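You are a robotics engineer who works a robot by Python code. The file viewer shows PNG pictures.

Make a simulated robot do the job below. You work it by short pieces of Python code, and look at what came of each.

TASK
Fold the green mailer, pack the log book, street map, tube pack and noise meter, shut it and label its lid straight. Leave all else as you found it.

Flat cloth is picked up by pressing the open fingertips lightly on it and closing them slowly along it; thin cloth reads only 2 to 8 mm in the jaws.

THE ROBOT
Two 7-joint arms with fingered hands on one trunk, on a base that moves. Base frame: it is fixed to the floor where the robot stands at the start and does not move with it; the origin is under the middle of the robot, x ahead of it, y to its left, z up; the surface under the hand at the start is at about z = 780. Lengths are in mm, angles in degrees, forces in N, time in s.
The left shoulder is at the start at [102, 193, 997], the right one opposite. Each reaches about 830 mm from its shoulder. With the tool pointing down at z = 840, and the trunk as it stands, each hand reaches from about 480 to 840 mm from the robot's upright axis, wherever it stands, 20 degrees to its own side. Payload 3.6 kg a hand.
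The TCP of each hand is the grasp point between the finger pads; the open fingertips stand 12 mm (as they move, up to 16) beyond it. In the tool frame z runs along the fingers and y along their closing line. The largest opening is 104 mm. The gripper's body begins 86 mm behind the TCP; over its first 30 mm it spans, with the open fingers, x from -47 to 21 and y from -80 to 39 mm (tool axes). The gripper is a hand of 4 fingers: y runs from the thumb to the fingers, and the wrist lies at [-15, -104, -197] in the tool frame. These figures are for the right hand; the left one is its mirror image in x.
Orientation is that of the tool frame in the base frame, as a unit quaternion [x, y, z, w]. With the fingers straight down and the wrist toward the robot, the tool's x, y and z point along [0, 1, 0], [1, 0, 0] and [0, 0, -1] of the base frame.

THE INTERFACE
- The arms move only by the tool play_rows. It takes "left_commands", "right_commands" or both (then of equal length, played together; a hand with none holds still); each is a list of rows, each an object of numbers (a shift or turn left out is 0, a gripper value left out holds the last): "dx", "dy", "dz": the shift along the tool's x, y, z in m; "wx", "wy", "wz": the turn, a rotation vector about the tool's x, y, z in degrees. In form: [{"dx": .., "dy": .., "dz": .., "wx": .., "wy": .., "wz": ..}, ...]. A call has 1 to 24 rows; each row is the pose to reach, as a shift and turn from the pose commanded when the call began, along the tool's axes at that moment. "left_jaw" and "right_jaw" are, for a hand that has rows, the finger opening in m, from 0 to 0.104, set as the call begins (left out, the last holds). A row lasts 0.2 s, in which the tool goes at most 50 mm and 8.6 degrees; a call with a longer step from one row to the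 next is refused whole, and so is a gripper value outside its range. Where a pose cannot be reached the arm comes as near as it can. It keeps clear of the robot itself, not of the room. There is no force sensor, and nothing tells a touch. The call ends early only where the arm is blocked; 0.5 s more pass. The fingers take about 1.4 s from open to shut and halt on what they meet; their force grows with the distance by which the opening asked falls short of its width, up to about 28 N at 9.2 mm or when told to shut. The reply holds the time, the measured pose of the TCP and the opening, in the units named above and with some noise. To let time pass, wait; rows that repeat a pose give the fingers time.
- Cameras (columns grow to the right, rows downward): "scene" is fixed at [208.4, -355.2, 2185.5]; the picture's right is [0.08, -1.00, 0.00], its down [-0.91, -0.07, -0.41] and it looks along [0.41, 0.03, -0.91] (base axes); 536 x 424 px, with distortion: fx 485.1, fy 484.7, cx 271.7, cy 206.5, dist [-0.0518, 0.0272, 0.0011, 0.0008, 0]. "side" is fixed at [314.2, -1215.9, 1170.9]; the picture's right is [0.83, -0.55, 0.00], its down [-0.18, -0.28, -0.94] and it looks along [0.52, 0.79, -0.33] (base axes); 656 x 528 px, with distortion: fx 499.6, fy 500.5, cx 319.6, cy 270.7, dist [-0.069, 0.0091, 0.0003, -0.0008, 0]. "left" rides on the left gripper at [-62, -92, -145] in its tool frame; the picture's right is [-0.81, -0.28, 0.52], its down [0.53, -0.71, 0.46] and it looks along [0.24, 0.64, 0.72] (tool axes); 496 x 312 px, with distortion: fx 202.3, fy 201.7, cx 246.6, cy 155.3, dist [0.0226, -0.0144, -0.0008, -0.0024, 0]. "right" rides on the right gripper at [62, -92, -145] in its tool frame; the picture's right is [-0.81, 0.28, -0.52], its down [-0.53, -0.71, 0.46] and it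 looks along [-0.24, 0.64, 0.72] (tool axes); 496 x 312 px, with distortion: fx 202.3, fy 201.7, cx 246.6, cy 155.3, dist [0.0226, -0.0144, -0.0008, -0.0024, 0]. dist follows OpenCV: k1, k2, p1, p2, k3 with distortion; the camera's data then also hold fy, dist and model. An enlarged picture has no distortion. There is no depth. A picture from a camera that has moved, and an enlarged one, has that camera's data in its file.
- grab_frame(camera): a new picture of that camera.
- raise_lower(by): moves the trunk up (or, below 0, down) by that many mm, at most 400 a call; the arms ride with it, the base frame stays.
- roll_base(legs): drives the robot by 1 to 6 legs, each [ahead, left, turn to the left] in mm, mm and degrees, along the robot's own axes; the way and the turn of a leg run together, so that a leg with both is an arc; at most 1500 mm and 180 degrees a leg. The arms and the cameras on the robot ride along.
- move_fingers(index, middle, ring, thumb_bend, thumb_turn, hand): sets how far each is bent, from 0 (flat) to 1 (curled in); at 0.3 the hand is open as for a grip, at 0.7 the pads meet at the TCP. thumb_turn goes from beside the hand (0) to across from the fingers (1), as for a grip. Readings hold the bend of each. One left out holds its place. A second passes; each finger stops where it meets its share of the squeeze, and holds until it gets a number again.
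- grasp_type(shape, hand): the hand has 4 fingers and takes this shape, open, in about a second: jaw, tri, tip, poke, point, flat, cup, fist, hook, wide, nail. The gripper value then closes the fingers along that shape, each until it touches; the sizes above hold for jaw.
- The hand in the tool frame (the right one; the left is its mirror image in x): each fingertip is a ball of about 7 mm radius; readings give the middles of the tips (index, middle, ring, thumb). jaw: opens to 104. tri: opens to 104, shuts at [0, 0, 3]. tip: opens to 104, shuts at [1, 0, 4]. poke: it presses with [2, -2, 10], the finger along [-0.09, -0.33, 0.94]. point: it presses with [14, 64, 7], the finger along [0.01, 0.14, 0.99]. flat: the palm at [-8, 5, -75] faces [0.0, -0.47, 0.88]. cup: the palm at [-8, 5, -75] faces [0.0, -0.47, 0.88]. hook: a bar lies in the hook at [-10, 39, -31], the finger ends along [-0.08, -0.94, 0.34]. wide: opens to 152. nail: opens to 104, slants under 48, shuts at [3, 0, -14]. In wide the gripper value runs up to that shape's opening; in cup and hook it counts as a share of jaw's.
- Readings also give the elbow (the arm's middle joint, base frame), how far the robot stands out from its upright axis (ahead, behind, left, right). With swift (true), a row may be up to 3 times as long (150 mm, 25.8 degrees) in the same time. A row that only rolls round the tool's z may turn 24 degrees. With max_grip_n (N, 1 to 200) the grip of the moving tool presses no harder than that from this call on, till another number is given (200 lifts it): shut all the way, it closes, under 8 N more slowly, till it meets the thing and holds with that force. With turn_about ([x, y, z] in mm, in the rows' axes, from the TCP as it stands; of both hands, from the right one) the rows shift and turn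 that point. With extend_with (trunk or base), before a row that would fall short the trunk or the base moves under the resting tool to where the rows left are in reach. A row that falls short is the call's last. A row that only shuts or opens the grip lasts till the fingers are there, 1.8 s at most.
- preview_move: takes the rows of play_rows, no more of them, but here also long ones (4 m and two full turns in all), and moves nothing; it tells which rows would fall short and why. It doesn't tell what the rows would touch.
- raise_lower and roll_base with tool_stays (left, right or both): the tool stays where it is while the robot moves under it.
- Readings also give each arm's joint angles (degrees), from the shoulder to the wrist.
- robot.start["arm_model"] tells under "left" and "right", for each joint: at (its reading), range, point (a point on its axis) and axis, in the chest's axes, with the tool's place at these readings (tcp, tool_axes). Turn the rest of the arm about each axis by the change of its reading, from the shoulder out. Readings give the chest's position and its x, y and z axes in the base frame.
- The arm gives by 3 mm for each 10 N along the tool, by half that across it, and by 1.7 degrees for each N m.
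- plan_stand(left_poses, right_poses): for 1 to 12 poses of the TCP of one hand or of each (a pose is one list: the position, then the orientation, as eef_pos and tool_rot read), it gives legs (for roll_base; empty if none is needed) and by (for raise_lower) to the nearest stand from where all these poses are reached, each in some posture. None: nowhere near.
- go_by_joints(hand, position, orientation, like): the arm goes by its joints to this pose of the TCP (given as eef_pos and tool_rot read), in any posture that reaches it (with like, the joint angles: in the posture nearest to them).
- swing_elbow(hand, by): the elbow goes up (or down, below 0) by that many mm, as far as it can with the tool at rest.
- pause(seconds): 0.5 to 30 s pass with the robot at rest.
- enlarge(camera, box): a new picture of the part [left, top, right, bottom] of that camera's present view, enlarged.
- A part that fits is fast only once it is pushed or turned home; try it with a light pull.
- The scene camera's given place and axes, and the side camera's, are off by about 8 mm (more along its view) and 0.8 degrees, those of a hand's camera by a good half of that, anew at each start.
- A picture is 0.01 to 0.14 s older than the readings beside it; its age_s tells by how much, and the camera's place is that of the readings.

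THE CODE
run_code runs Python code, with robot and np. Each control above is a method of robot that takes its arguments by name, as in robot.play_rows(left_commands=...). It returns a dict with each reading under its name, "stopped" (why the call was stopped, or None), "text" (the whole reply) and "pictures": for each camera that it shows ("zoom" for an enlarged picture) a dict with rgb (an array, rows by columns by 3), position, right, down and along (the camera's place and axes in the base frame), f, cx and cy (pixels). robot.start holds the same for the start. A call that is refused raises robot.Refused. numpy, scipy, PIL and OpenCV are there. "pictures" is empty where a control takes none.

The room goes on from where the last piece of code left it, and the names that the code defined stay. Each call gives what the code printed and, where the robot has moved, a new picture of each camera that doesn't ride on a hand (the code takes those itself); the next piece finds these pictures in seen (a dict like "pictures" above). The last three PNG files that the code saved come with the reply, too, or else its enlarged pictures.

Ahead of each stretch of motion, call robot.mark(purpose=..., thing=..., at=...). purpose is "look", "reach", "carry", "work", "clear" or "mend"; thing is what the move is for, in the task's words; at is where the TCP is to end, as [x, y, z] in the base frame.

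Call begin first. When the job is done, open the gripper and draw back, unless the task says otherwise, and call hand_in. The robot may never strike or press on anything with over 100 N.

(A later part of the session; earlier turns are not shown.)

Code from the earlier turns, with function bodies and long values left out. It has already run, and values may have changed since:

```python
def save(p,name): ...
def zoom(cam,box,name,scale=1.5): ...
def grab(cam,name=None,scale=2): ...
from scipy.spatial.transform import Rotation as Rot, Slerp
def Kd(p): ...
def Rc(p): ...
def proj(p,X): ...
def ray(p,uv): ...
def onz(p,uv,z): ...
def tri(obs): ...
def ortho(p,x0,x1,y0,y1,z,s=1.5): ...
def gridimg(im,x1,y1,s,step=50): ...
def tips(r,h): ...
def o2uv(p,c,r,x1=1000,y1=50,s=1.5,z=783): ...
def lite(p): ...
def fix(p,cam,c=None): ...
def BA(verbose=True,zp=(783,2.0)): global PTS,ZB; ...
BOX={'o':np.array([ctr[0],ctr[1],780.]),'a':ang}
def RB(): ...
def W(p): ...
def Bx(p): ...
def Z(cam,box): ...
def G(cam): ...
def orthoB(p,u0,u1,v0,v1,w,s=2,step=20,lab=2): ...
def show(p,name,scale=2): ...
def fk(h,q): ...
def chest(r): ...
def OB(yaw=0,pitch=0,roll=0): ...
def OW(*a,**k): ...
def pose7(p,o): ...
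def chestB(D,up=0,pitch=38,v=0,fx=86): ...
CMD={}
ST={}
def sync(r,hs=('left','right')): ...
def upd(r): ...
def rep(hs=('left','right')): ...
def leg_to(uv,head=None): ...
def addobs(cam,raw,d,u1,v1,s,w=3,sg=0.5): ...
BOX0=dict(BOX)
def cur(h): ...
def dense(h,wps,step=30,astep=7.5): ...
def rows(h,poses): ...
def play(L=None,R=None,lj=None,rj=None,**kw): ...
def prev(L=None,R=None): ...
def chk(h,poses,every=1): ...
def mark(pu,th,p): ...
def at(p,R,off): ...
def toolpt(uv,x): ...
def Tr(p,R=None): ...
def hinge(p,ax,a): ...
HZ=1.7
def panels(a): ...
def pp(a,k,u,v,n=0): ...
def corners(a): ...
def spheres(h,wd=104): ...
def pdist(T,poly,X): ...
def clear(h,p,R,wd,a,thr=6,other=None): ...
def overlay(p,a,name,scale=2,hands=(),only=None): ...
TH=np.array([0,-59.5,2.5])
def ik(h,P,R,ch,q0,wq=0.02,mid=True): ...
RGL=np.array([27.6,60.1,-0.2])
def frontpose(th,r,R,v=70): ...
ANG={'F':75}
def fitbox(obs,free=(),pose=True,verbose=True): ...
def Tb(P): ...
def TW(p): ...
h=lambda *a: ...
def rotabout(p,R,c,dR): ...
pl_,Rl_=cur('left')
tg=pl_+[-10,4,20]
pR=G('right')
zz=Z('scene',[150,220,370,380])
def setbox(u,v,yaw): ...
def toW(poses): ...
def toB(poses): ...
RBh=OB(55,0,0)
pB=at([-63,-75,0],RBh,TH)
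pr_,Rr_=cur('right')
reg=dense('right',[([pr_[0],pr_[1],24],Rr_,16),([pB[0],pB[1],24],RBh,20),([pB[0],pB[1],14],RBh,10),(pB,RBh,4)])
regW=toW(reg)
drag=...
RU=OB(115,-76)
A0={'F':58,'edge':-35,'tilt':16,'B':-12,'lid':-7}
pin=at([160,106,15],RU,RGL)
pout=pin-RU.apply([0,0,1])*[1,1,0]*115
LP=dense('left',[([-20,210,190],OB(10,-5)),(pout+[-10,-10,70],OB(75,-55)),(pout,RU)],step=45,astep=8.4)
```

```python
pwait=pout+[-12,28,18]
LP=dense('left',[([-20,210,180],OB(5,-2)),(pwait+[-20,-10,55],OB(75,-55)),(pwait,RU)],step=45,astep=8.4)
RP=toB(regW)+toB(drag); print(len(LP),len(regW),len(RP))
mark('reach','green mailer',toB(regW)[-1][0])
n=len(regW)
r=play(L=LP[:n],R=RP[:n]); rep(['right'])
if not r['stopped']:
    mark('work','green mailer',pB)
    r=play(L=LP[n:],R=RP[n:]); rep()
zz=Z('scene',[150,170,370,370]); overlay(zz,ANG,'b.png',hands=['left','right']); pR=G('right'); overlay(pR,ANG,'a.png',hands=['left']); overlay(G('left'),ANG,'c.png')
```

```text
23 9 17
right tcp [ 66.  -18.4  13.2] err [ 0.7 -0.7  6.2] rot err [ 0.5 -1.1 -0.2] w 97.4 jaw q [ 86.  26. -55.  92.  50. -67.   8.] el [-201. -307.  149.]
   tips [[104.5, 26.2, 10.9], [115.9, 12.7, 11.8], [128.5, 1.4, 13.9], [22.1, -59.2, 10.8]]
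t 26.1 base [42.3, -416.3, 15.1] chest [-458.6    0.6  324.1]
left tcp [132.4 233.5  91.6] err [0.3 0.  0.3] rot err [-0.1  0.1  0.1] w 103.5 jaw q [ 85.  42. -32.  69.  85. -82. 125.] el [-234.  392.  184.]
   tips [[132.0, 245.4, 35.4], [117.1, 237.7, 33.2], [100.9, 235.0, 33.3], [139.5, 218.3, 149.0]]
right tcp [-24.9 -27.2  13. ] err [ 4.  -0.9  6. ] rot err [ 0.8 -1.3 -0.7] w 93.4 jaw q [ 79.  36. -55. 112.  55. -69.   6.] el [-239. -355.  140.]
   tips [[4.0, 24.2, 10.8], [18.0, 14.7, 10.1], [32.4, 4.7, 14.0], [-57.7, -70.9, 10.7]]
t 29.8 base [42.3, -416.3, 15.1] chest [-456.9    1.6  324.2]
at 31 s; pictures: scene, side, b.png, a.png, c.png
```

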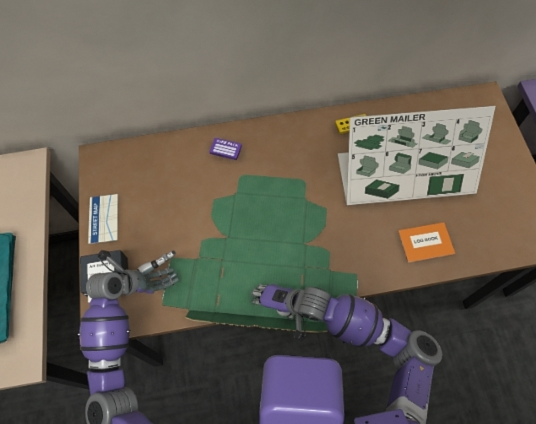

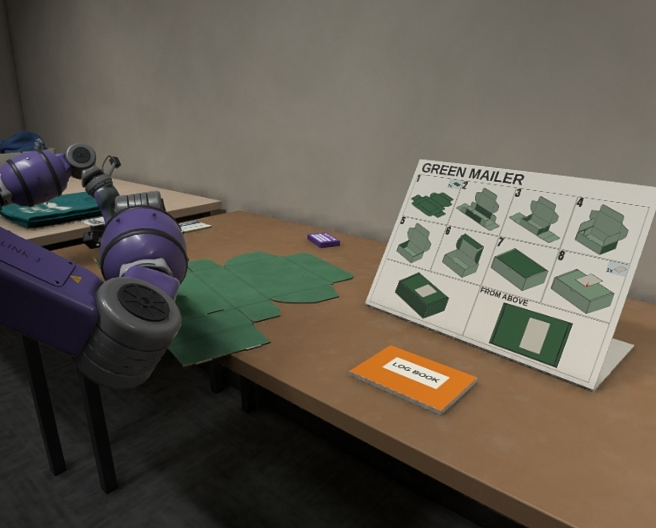

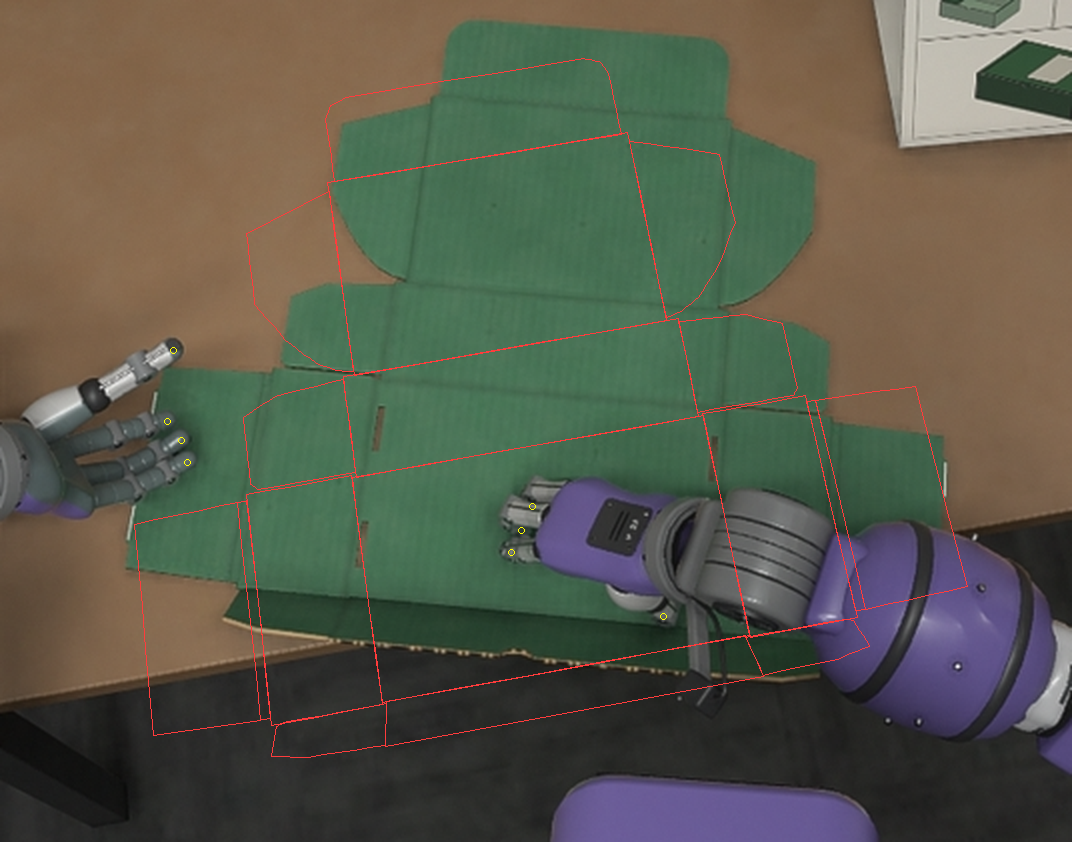

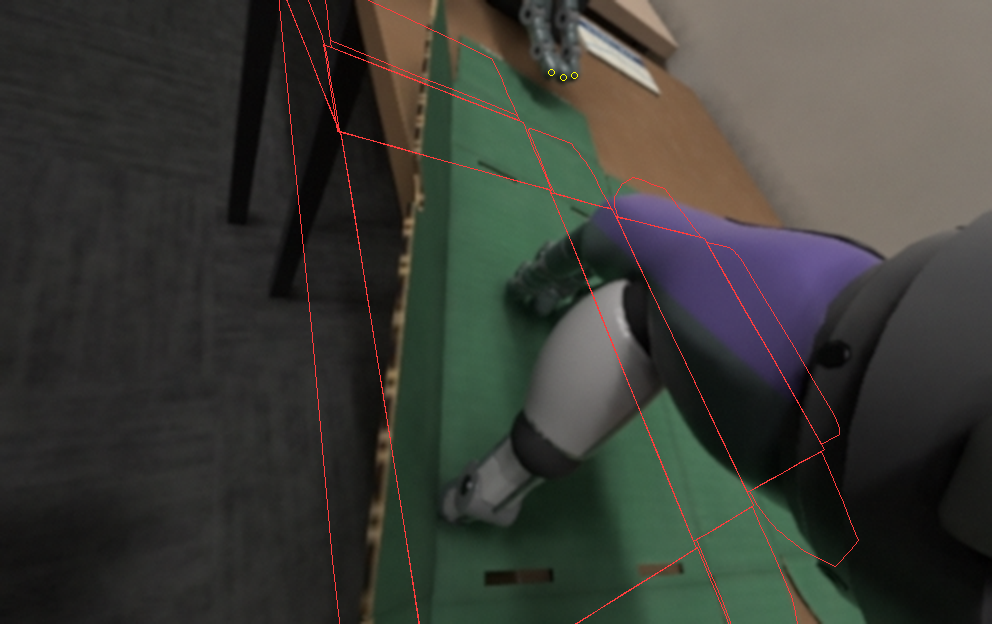

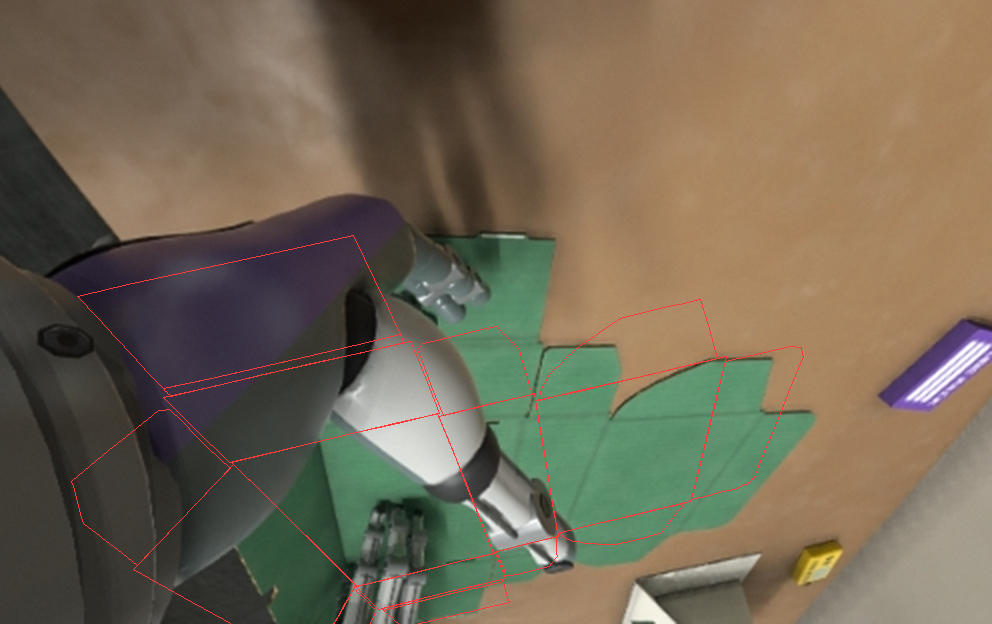

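```python
setbox(-5,-10,-14)
fitbox([(zz,h(379,428),'base',42,119.3),(zz,h(362,545),'base',-42,119.3),(zz,h(164,368),'iL',73.3,280.6),(zz,h(126,569),'iL',-73.3,280.6),(zz,h(713,457),'base',42,-119.3),(zz,h(943,436),'iR',73.3,-280.6),(zz,h(342,123),'dL',279,180),(zz,h(815,162),'dR',279,-180),
 (zz,h(517,655),'F',-150,0,0),(pR,h(518,577),'base',-42,-119.3)],['F'])
rep(); overlay(zz,ANG,'b.png',hands=['left','right']); overlay(pR,ANG,'a.png',hands=['right'])
print(ST['right_fingertips'],ST['right_bend'])
zq=Z('right',[190,190,310,300]); overlay(zq,ANG,'c.png',hands=['right'])
```

```text
box in table frame [-24.   -0.5   0. ] yaw -15.63 {'F': 56.5} res mm [-0.3  0.8 -0.   0.  -0.2 -0.1 -0.6 -0.6 -0.2  1.4 -0.2  0.4  0.5  0.8 -0.2  0.5 -0.1 -0.   3.3  0.5]
left tcp [ 27.8 250.7  91.6] err [0.3 0.1 0.3] rot err [-0.1  0.1  0.1] w 103.5 jaw q [ 85.  42. -32.  69.  85. -82. 125.] el [-368.  305.  184.]
   tips [[24.3, 262.0, 35.4], [12.0, 250.7, 33.2], [-2.9, 243.7, 33.3], [38.8, 238.0, 149.0]]
right tcp [-53.4 -42.7  13. ] err [4.1 0.2 6. ] rot err [ 1.1 -1.  -0.7] w 93.4 jaw q [ 79.  36. -55. 112.  55. -69.   6.] el [-172. -416.  140.]
   tips [[-39.5, 14.6, 10.8], [-23.4, 9.2, 10.1], [-6.8, 3.4, 14.0], [-73.2, -93.6, 10.7]]
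t 29.8 base [42.3, -416.3, 15.1] chest [-477.2 -131.3  324.2]
[[6.6, 58.5, 3.5], [-10.3, 58.9, 4.4], [-27.9, 59.3, 0.7], [1.2, -54.7, 1.0]] [0.3, 0.3, 0.3, 0.38, 0.97]
at 33 s; pictures: b.png, a.png, c.png
```

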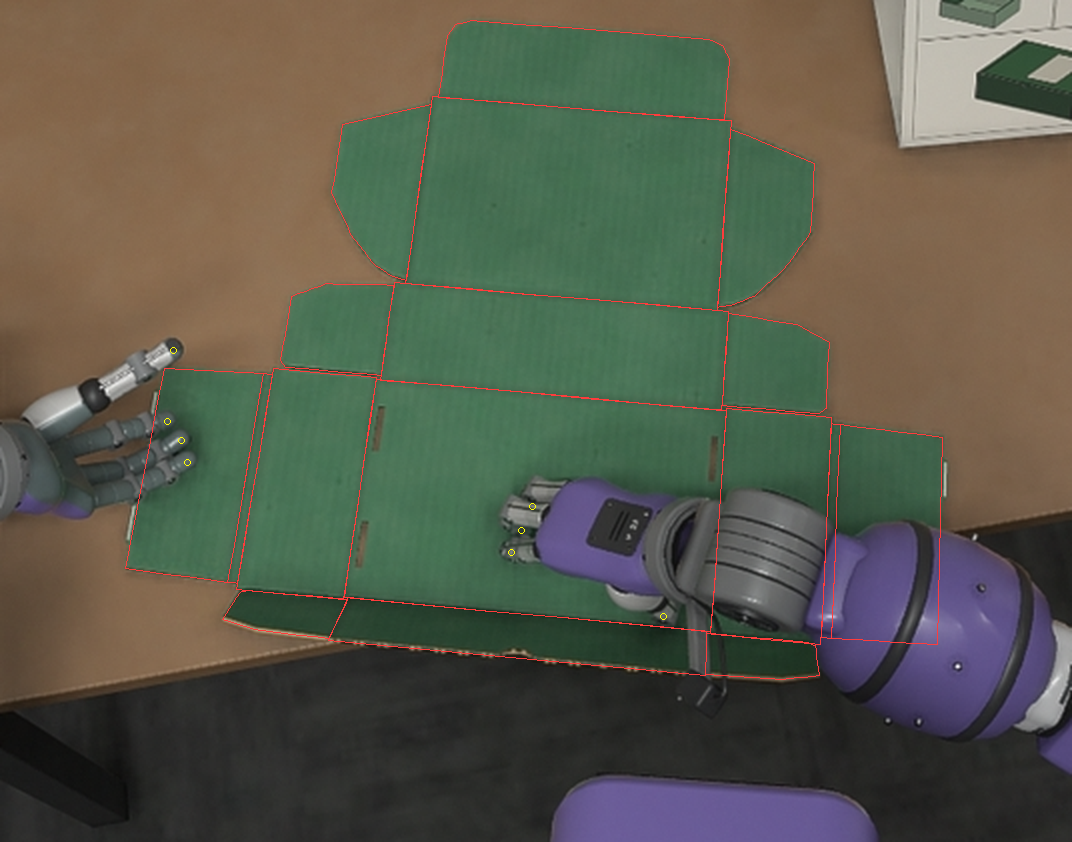

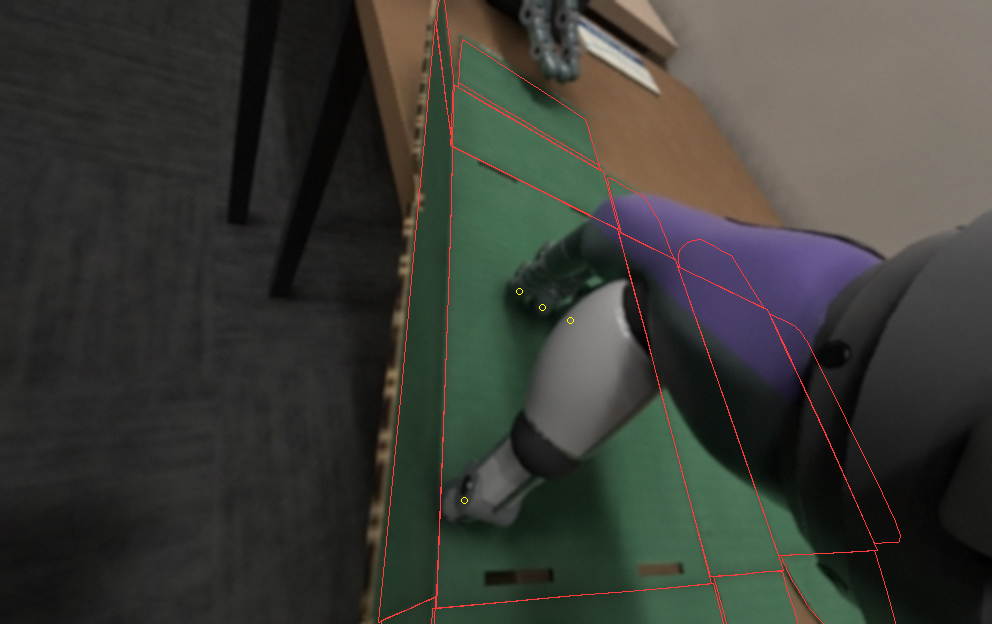

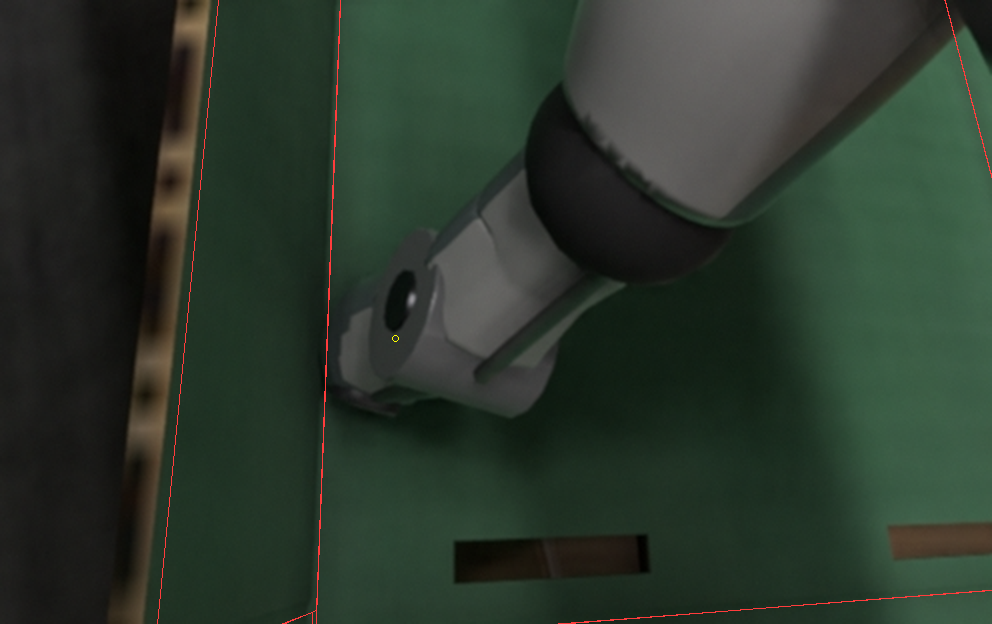

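```python
lg=leg_to([-522,0]); print(lg)
mark('reach','green mailer back wall',[130,235,92])
r=upd(robot.roll_base(legs=[lg],tool_stays='right')); sync(r,['left']); rep(); print(ST['right_fingertips']); print(r['text'][:300])
zz=Z('scene',[150,170,370,370]); overlay(zz,ANG,'b.png',hands=['left','right']); pR=G('right'); overlay(pR,ANG,'a.png',hands=['left']); overlay(G('left'),ANG,'c.png')
```

```text
[42.27632601501903, 146.93519499048952, -15.764627296825388]
left tcp [136.5 233.1  92.3] err [0. 0. 0.] rot err [-0. -0. -0.] w 103.5 jaw q [ 85.  42. -32.  69.  85. -82. 125.] el [-230.  390.  180.]
   tips [[136.2, 245.2, 36.1], [121.3, 237.6, 33.9], [105.0, 234.9, 34.0], [143.6, 217.8, 149.7]]
right tcp [-54.9 -42.8  13.2] err [2.6 0.1 6.2] rot err [ 0.9 -1.   0. ] w 93.0 jaw q [ 79.  41. -55. 114.  68. -67. -12.] el [-246. -380.  148.]
   tips [[-41.7, 14.6, 10.8], [-25.6, 9.4, 10.1], [-8.9, 3.9, 14.0], [-74.1, -94.0, 11.1]]
t 37.5 base [71.1, -266.3, -0.6] chest [-454.2    1.   323.2]
[[6.6, 58.5, 3.5], [-10.3, 58.9, 4.4], [-27.9, 59.3, 0.7], [1.2, -54.7, 1.0]]
t: 37.5
left_eef_pos: [726.9, -40.2, 872.3]
left_tool_rot: [-0.167, 0.771, -0.601, 0.129]
left_grip_width: 103.5
left_shape: jaw
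left_bend: [0.3, 0.3, 0.3, 0.3, 0.97]
left_fingertips: [[-4.9, 57.2, 3.0], [11.8, 59.2, 4.1], [27.7, 60.2, -0.2], [0.2, -59.8, 2.4]]
left_joint angles: [85.4, 42.1, -32.5,
at 39 s; pictures: scene, side, b.png, a.png, c.png
```

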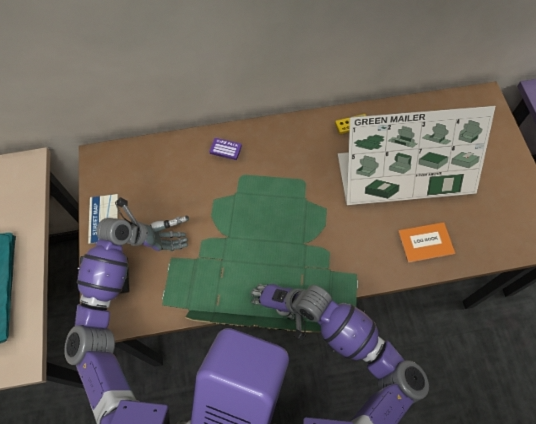

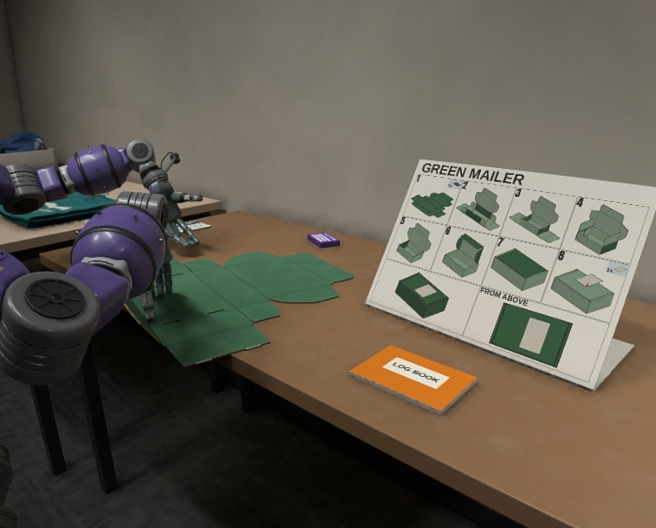

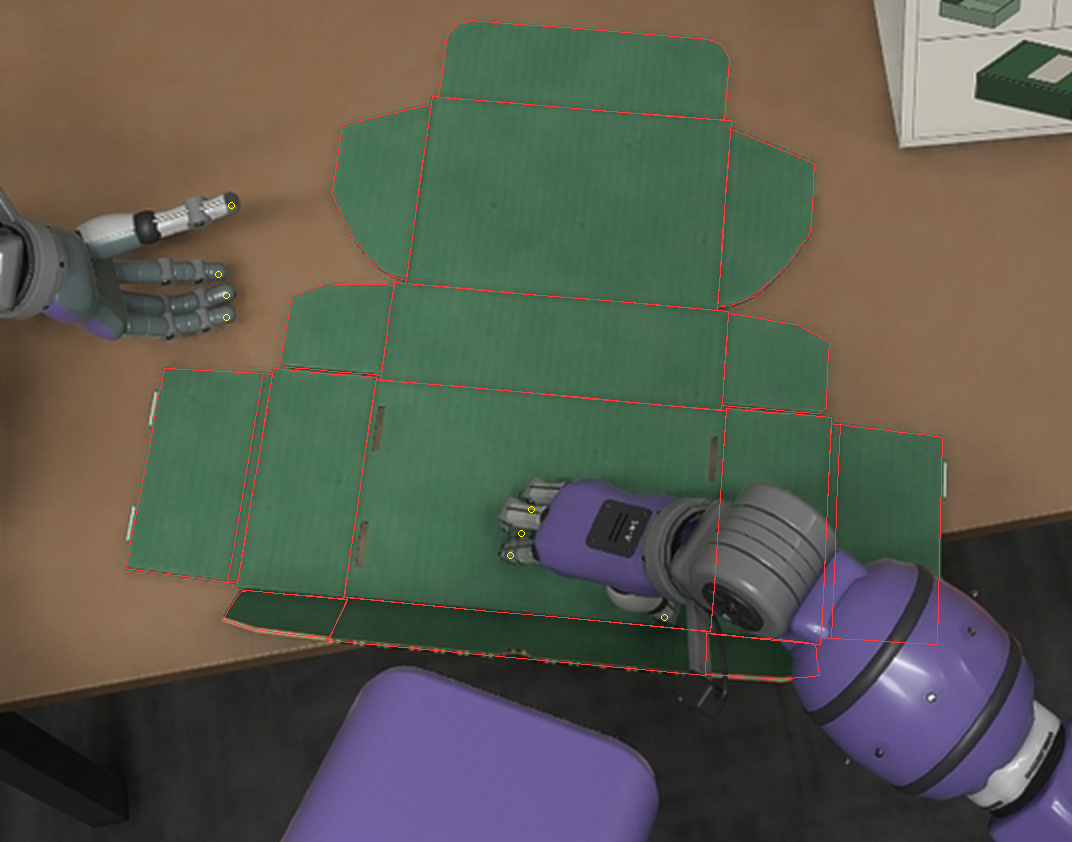

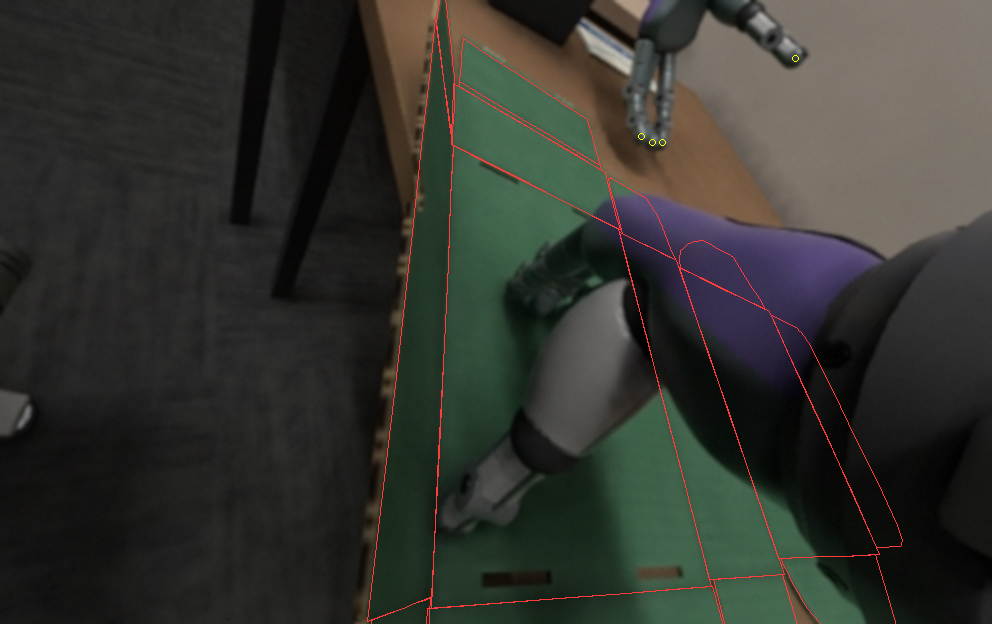

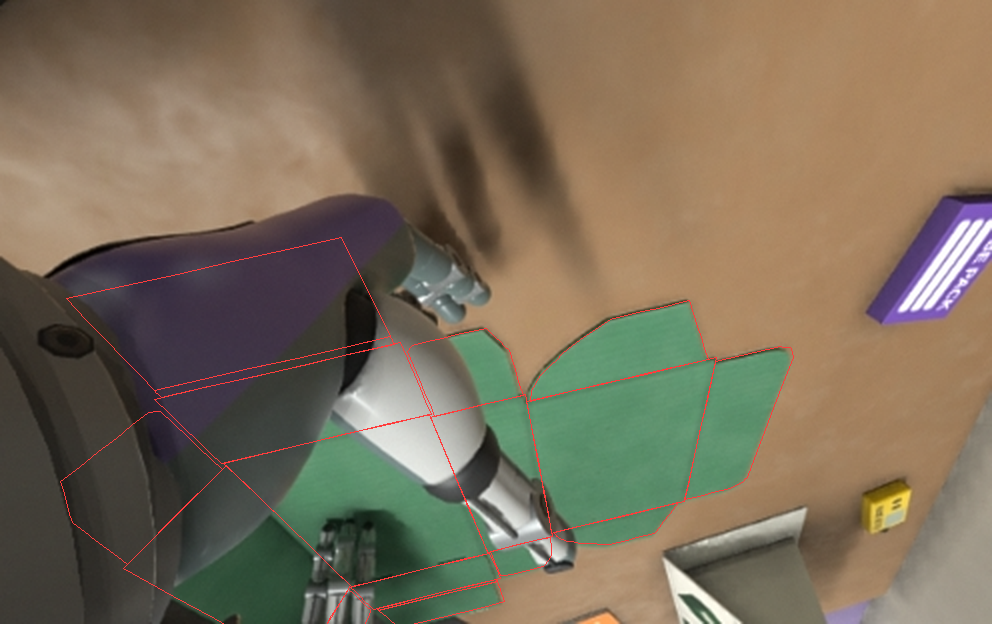

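```python
r=robot.preview_move(right_commands=[{'dx':0}],left_commands=[{'dx':0}]); print(r['text'])
print(CMD['right'][0]+CMD['right'][1].apply(np.array(ST['right_fingertips']))); print(tips(ST,'right'))
def edgeB():
    e0=Bx(TW([-97,0,0])); d=Bx(TW([-97,100,0]))-e0; d/=np.linalg.norm(d); return e0,d,np.array([d[1],-d[0],0])
_src_panels=panels
def panels(a):
    P=_src_panels({k:v for k,v in a.items() if k not in('tilt','edge')})
    if a.get('tilt',0):
        e0,d,n=edgeB(); H=hinge(e0,-d,a['tilt']); P={k:(H@T,pl_) for k,(T,pl_) in P.items()}
    return P
def clear(h,p,R,wd,a,thr=6,other=None):
    s,nm=spheres(h,wd); X=p+R.apply(s[:,:3]); o=[]
    for k,(T,poly) in panels(a).items():
        d=pdist(T,poly,X)-s[:,3]; i=d.argmin()
        if d[i]<thr: o.append(f'{k}/{nm[i]}:{d[i]:.0f}')
    e0,dd,n=edgeB(); d=np.hypot(np.maximum(0,-(X-e0)@n),np.maximum(0,X[:,2]))-s[:,3]; i=d.argmin()
    if d[i]<thr: o.append(f'table/{nm[i]}:{d[i]:.0f}')
    if other:
        s2,n2=spheres(other[0],other[3]); X2=other[1]+other[2].apply(s2[:,:3]); D=np.linalg.norm(X[:,None]-X2[None],axis=2)-s[:,3,None]-s2[None,:,3]; i,j=np.unravel_index(D.argmin(),D.shape)
        if D[i,j]<45: o.append(f'HAND {nm[i]}/{n2[j]}:{D[i,j]:.0f}')
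    return ' '.join(o)
e0,ed,en=edgeB(); print(e0,ed,en,(Bx(tips(ST,'right'))-e0)@en)
A0={'F':57,'tilt':14,'B':-11,'lid':-6,'oL':-4}
print('crease2',pp(A0,'B',154.5,110),'ear',pp(A0,'eBL',137,197),'dust',pp(A0,'dL',222,180),'tip',pp(A0,'tuck',378,-100),'flap',pp(A0,'iL',73,280))
RU=OB(112,-76); pin=at([155,106,17],RU,RGL); pout=pin-RU.apply([0,0,1])*[1,1,0]*125
for p in np.linspace(pout,pin,6): print(p,clear('left',p,RU,104,A0,thr=10))
```

```text
every row is in reach
left fingertips at the last pose, as now bent (base frame): [[728.0, -28.0, 814.0], [713.0, -35.0, 813.0], [696.0, -38.0, 813.0], [734.0, -55.0, 929.0]]
right fingertips at the last pose, as now bent (base frame): [[547.0, -257.0, 791.0], [563.0, -262.0, 790.0], [579.0, -268.0, 794.0], [512.0, -370.0, 790.0]]
[[ 543.5 -256.7  783.5]
 [ 559.5 -262.2  782.6]
 [ 576.2 -267.8  786.3]
 [ 509.8 -364.9  786. ]]
[[ 546.2 -256.6  790.8]
 [ 562.2 -262.   790.1]
 [ 578.8 -267.7  794. ]
 [ 512.5 -364.9  791.1]]
[-70.5 -19.2   0. ] [-0.3  1.   0. ] [1.  0.3 0. ] [ 36.9  51.   65.5 -23.7]
crease2 [148.9 108.8  48.2] ear [130.8 195.6  53.1] dust [215.7 179.5  48.6] tip [373.6 -98.1  20.9] flap [ 68.8 278.5  44.2]
[140.7 215.1  75.3] iL/rg2:9 table/md0:10
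[149.8 192.6  75.3] table/md0:10
[158.8 170.2  75.3] table/md0:10
[167.9 147.7  75.3] eBL/rg2:-4 table/md0:10
[177.  125.2  75.3] eBL/rg2:-9 table/md0:10
[186.1 102.7  75.3] eBL/rg2:-10 dL/ix2:-4 table/md0:10
at 39 s; pictures: scene, side
```

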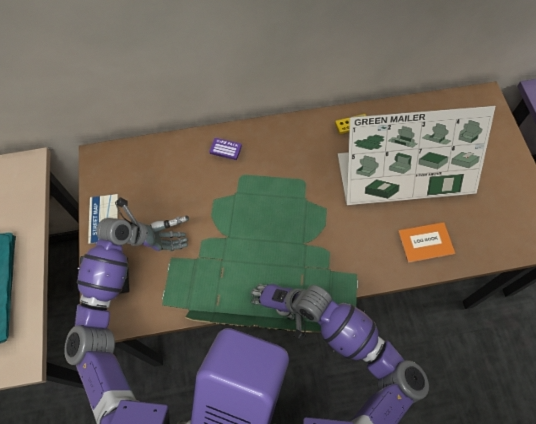

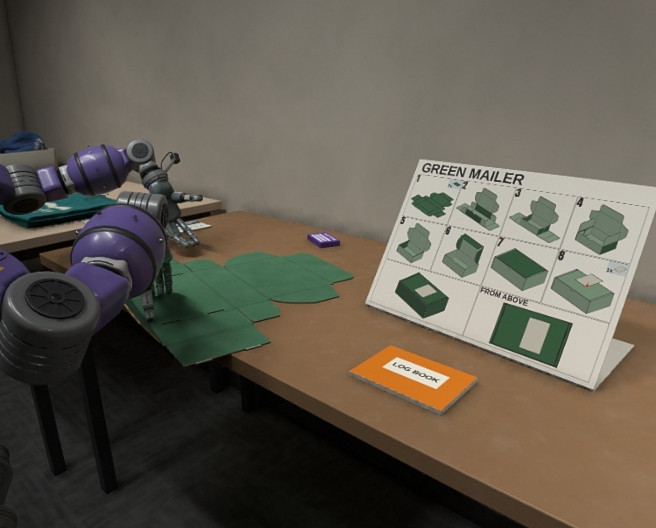

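```python
sync(ST,['right'])
def cmdtips(h):
    t=robot.preview_move(**{h+'_commands':[{'dx':0}]})['text']; import re,json
    return np.array(json.loads(re.search(r'(\[\[.*\]\])',t).group(1)))
pr_,Rr_=cur('right'); HOLD=(pr_.copy(),Rr_)
def tiltpose(t,pre): return rotabout(HOLD[0]+[0,0,-pre],HOLD[1],e0,Rot.from_rotvec(-ed*np.radians(t)))
RP=[tiltpose(0,2.5)]+[tiltpose(t,2.5) for t in(2.5,5,8,11,13.5,15)]
mark('work','green mailer',RP[-1][0])
r=play(L=dense('left',[(pout+[10,6,0],RU,8)]),R=RP); rep(); print(ST['right_fingertips'])
ANG.update(A0)
zz=Z('scene',[150,170,370,370]); overlay(zz,ANG,'b.png',hands=['left','right']); zs=Z('side',[130,200,370,380]); overlay(zs,ANG,'a.png',hands=['left']); pL=G('left'); overlay(pL,ANG,'c.png')
```

```text
left tcp [152.6 220.3  74.8] err [ 1.9 -0.8 -0.5] rot err [-0.2  0.1  0. ] w 103.5 jaw q [ 88.  38. -34.  60.  84. -83. 118.] el [-212.  368.  191.]
   tips [[152.9, 232.1, 18.5], [137.6, 225.3, 16.4], [121.2, 223.4, 16.5], [158.8, 204.9, 132.3]]
right tcp [-57.7 -43.   15. ] err [0.2 0.6 2.4] rot err [-0.6 -0.1 -0. ] w 96.3 jaw q [ 71.  46. -53. 124.  54. -56. -12.] el [-283. -404.  140.]
   tips [[-44.8, 14.4, 19.4], [-29.0, 9.1, 22.5], [-13.8, 3.2, 30.1], [-75.9, -98.1, 4.7]]
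t 40.9 base [71.1, -266.1, -0.6] chest [-453.3    1.8  323.8]
[[6.6, 58.5, 3.5], [-10.3, 58.9, 4.4], [-27.9, 59.3, 0.7], [0.4, -58.9, 0.9]]
at 43 s; pictures: scene, side, b.png, a.png, c.png
```

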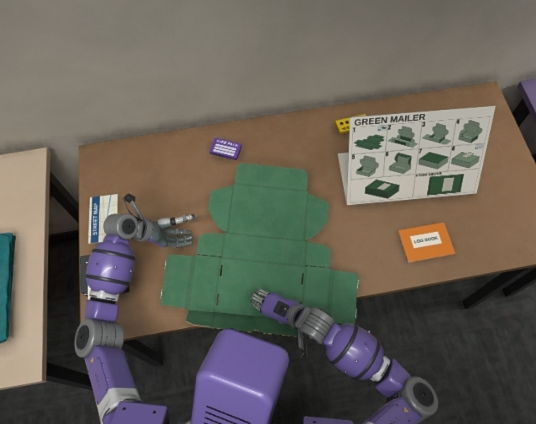

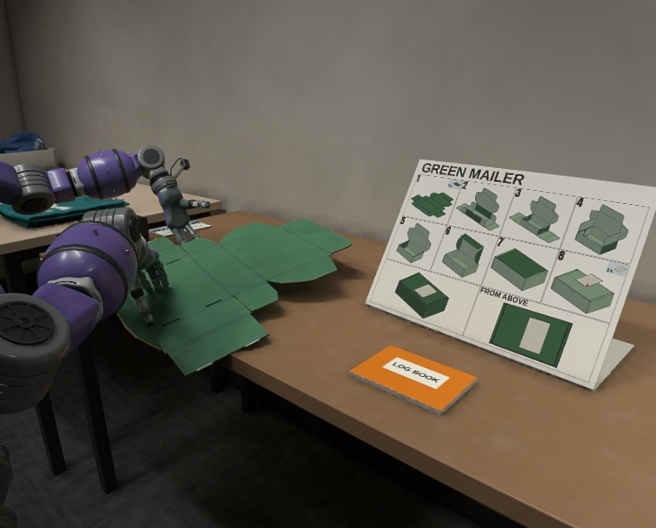

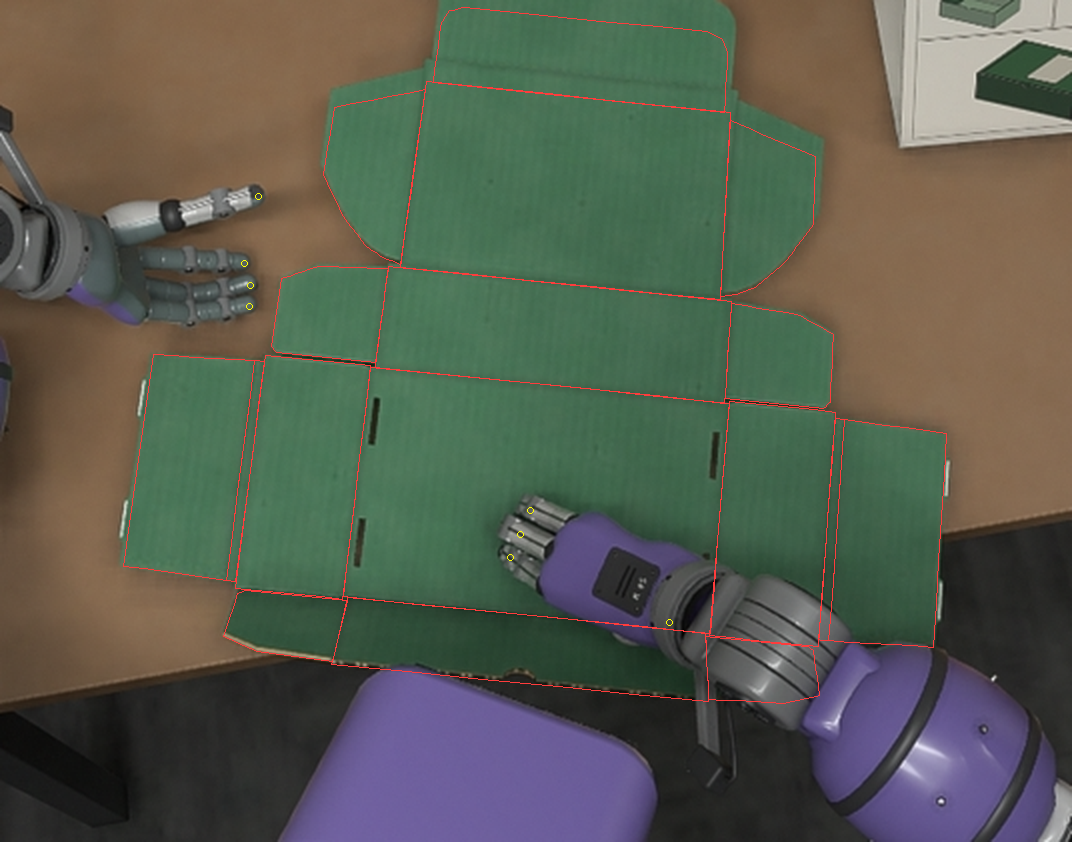

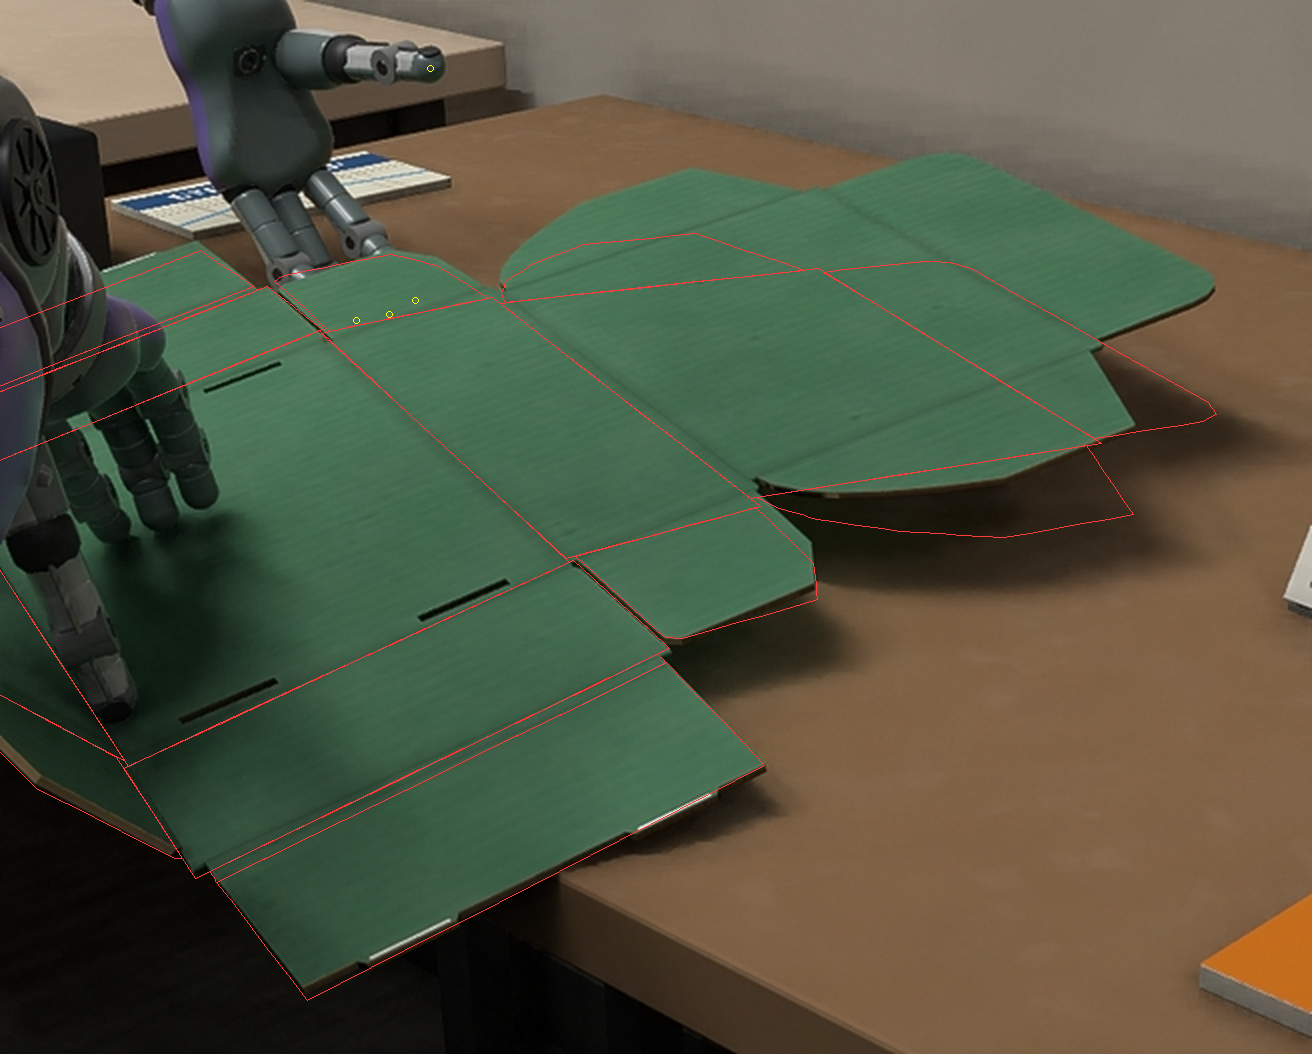

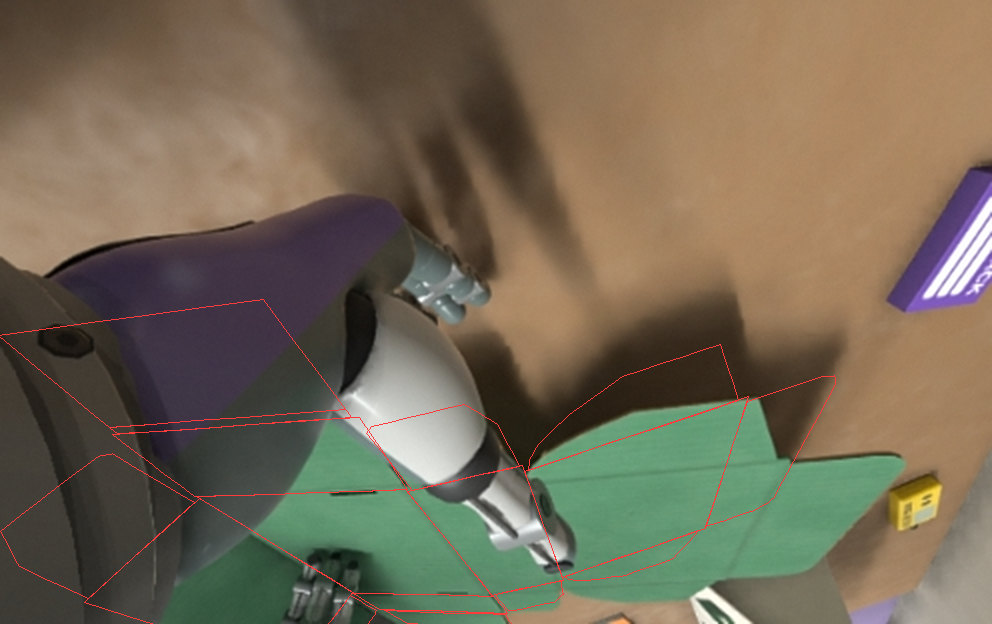

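```python
fitbox([(zs,h(243,377),'base',42,119.3),(zs,h(464,599),'base',42,-119.3),(zs,h(229,700),'base',-42,-119.3),(zs,h(765,765),'iR',73.3,-280.6),(zs,h(1133,424),'dR',279,-180),(zs,h(693,168),'dL',279,180),(zs,h(815,583),'eBR',137,-197.4),(zs,h(1100,342),'lid',309,-115),(zs,h(197,242),'iL',73.3,280.6),
 (zz,h(374,420),'base',42,119.3),(zz,h(360,542),'base',-42,119.3),(zz,h(714,455),'base',42,-119.3),(zz,h(331,89),'dL',279,180),(zz,h(823,137),'dR',279,-180),(zz,h(282,279),'eBL',137,197.4),(zz,h(153,354),'iL',73.3,280.6)],['tilt','B','lid','oL'])
print('crease2',pp(ANG,'B',154.5,110),'ear',pp(ANG,'eBL',137,197),'dust',pp(ANG,'dL',222,180),'flap',pp(ANG,'iL',73,280))
def backpose(th,r,rho,v=107,yaw=112,al=14):
    """ring finger behind the back wall at angle th; hand turned by rho about the crease"""
    R=Rot.from_rotvec([0,-np.radians(rho),0])*OB(yaw,-90+al); t=np.radians(th)
    c=np.array([79,v,HZ])+r*np.array([np.cos(t),0,np.sin(t)])+9*np.array([np.sin(t),0,-np.cos(t)]); return at(c,R,RGL),R
for th,rho in[(25,15),(40,25),(55,35),(70,44),(85,52),(100,58),(115,64),(130,70),(145,76)]:
    p,R=backpose(th,76,rho); print(th,p,clear('left',p,R,104,{'F':57,'B':th},8,other=('right',)+HOLD+(104,)),'|',clear('right',*HOLD,104,{'B':th},8))
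chk('left',[backpose(th,76,rho) for th,rho in[(25,15),(40,25),(55,35),(70,44),(85,52),(100,58),(115,64),(130,70),(145,76)]])
```

```text
box in table frame [-23.7  -0.2   0. ] yaw -15.61 {'F': 57.0, 'tilt': 12.1, 'B': -2.0, 'lid': -0.0, 'oL': -0.4} res mm [ 0.   0.1  0.4  0.7  0.2  0.6  0.2  0.4  0.5  0.2 -0.6 -0.7  0.6  0.4  0.6  0.2  0.1  0.2  0.2  0.8 -0.2  0.7  0.1  0.   0.1 -0.1 -0.2  0.9 -0.6 -1.6 -1.3
 -0. ]
crease2 [149.2 108.5  51.9] ear [131.5 195.5  53.9] dust [215.4 178.2  67.1] flap [ 68.2 278.6  46.7]
25 [166.7 103.7  90. ] B/rg1:-7 lid/rg0:-3 eBL/rg1:-9 dL/ix1:-8 | base/th0:-1 F/th0:0 table/ix0:4
40 [146.6 103.7 109.6] B/rg1:-7 lid/rg0:-4 eBL/rg1:-9 dL/ix1:-10 | base/th0:-1 F/th0:0 table/ix0:4
55 [122.  103.7 124.4] B/rg1:-8 lid/rg0:-4 eBL/rg1:-8 dL/ix1:-9 | base/th0:-1 F/th0:0 table/ix0:4
70 [ 95.4 103.7 133.6] B/rg1:-8 lid/rg0:-5 eBL/rg1:-8 dL/ix1:-9 | base/th0:-1 F/th0:0 table/ix0:4
85 [ 67.8 103.7 137. ] B/rg1:-8 lid/rg0:-5 eBL/rg1:-8 dL/ix2:-10 | base/th0:-1 F/th0:0 table/ix0:4
100 [ 41.7 103.7 135.4] B/rg1:-9 lid/rg0:-5 eBL/rg1:-7 dL/ix2:-8 | base/th0:-1 F/th0:0 table/ix0:4
115 [ 16.3 103.7 127.9] B/rg1:-9 lid/rg0:-5 eBL/rg1:-6 dL/ix2:-8 | base/th0:-1 F/th0:0 table/ix0:4
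130 [ -7.1 103.7 114.9] B/rg1:-8 lid/rg0:-5 eFL/palm:2 eBL/rg1:-5 dL/ix2:-9 | base/th0:-1 F/th0:0 lid/flange:-34 tuck/flange:-27 dR/flange:-35 table/ix0:4
145 [-27.1 103.7  96.9] B/rg1:-6 lid/th0:-9 eFL/palm:-24 eBL/rg1:-4 dL/rg1:-8 | base/th0:-1 F/th0:0 lid/palm:-12 tuck/cam:-20 dR/palm:7 table/ix0:4
0 [167. 104.  90.] e 0.0 [ 82.  32. -36.  78.  72. -66. 128.] el [-213.  343.  151.] wr [ 54. 252. 214.]
1 [147. 104. 110.] e 0.0 [ 76.  36. -34.  90.  68. -59. 130.] el [-241.  364.  137.] wr [ 14. 252. 213.]
2 [122. 104. 124.] e 0.0 [ 68.  40. -31. 100.  63. -51. 130.] el [-272.  381.  123.] wr [-26. 252. 203.]
3 [ 95. 104. 134.] e 0.0 [ 60.  42. -28. 109.  58. -43. 129.] el [-304.  393.  110.] wr [-63. 252. 188.]
4 [ 68. 104. 137.] e 0.0 [ 52.  43. -25. 115.  52. -35. 128.] el [-336.  399.   98.] wr [-97. 252. 169.]
5 [ 42. 104. 135.] e 0.0 [ 44.  44. -22. 119.  48. -28. 126.] el [-365.  402.   89.] wr [-125.  252.  150.]
6 [ 16. 104. 128.] e 0.0 [ 37.  44. -20. 121.  44. -20. 122.] el [-395.  403.   83.] wr [-151.  252.  125.]
7 [ -7. 104. 115.] e 0.0 [ 31.  44. -21. 121.  41. -10. 118.] el [-419.  405.   81.] wr [-173.  252.   94.]
8 [-27. 104.  97.] e 0.0 [ 27.  45. -24. 118.  38.   2. 115.] el [-434.  406.   82.] wr [-190.  252.   59.]
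at 43 s; pictures: none, as the robot has not moved
```

```python
mark('reach','green mailer back wall',pin)
r=upd(robot.move_fingers(hand='left',thumb_turn=0.0,thumb_bend=0.2)); print(ST['left_fingertips'],ST['left_bend']); rep(['left'])
zs=Z('side',[130,170,260,280]); overlay(zs,ANG,'a.png',hands=['left'],only=['B'])
pR=G('right'); overlay(pR,ANG,'b.png',hands=['left'])
```

```text
[[-4.9, 57.2, 3.0], [11.8, 59.2, 4.1], [27.7, 60.2, -0.2], [-55.0, -67.1, -14.5]] [0.3, 0.3, 0.3, 0.28, 0.61]
left tcp [152.5 219.6  74.9] err [ 1.9 -1.1 -0.4] rot err [-0.2  0.   0.1] w 121.1 fingers q [ 88.  38. -34.  60.  84. -83. 118.] el [-212.  368.  191.]
   tips [[152.9, 231.4, 18.6], [137.6, 224.6, 16.5], [121.2, 222.7, 16.5], [204.3, 238.6, 143.4]]
t 44.6 base [71.1, -266.2, -0.7] chest [-453.6    1.4  323.8]
at 46 s; pictures: scene, side, a.png, b.png
```

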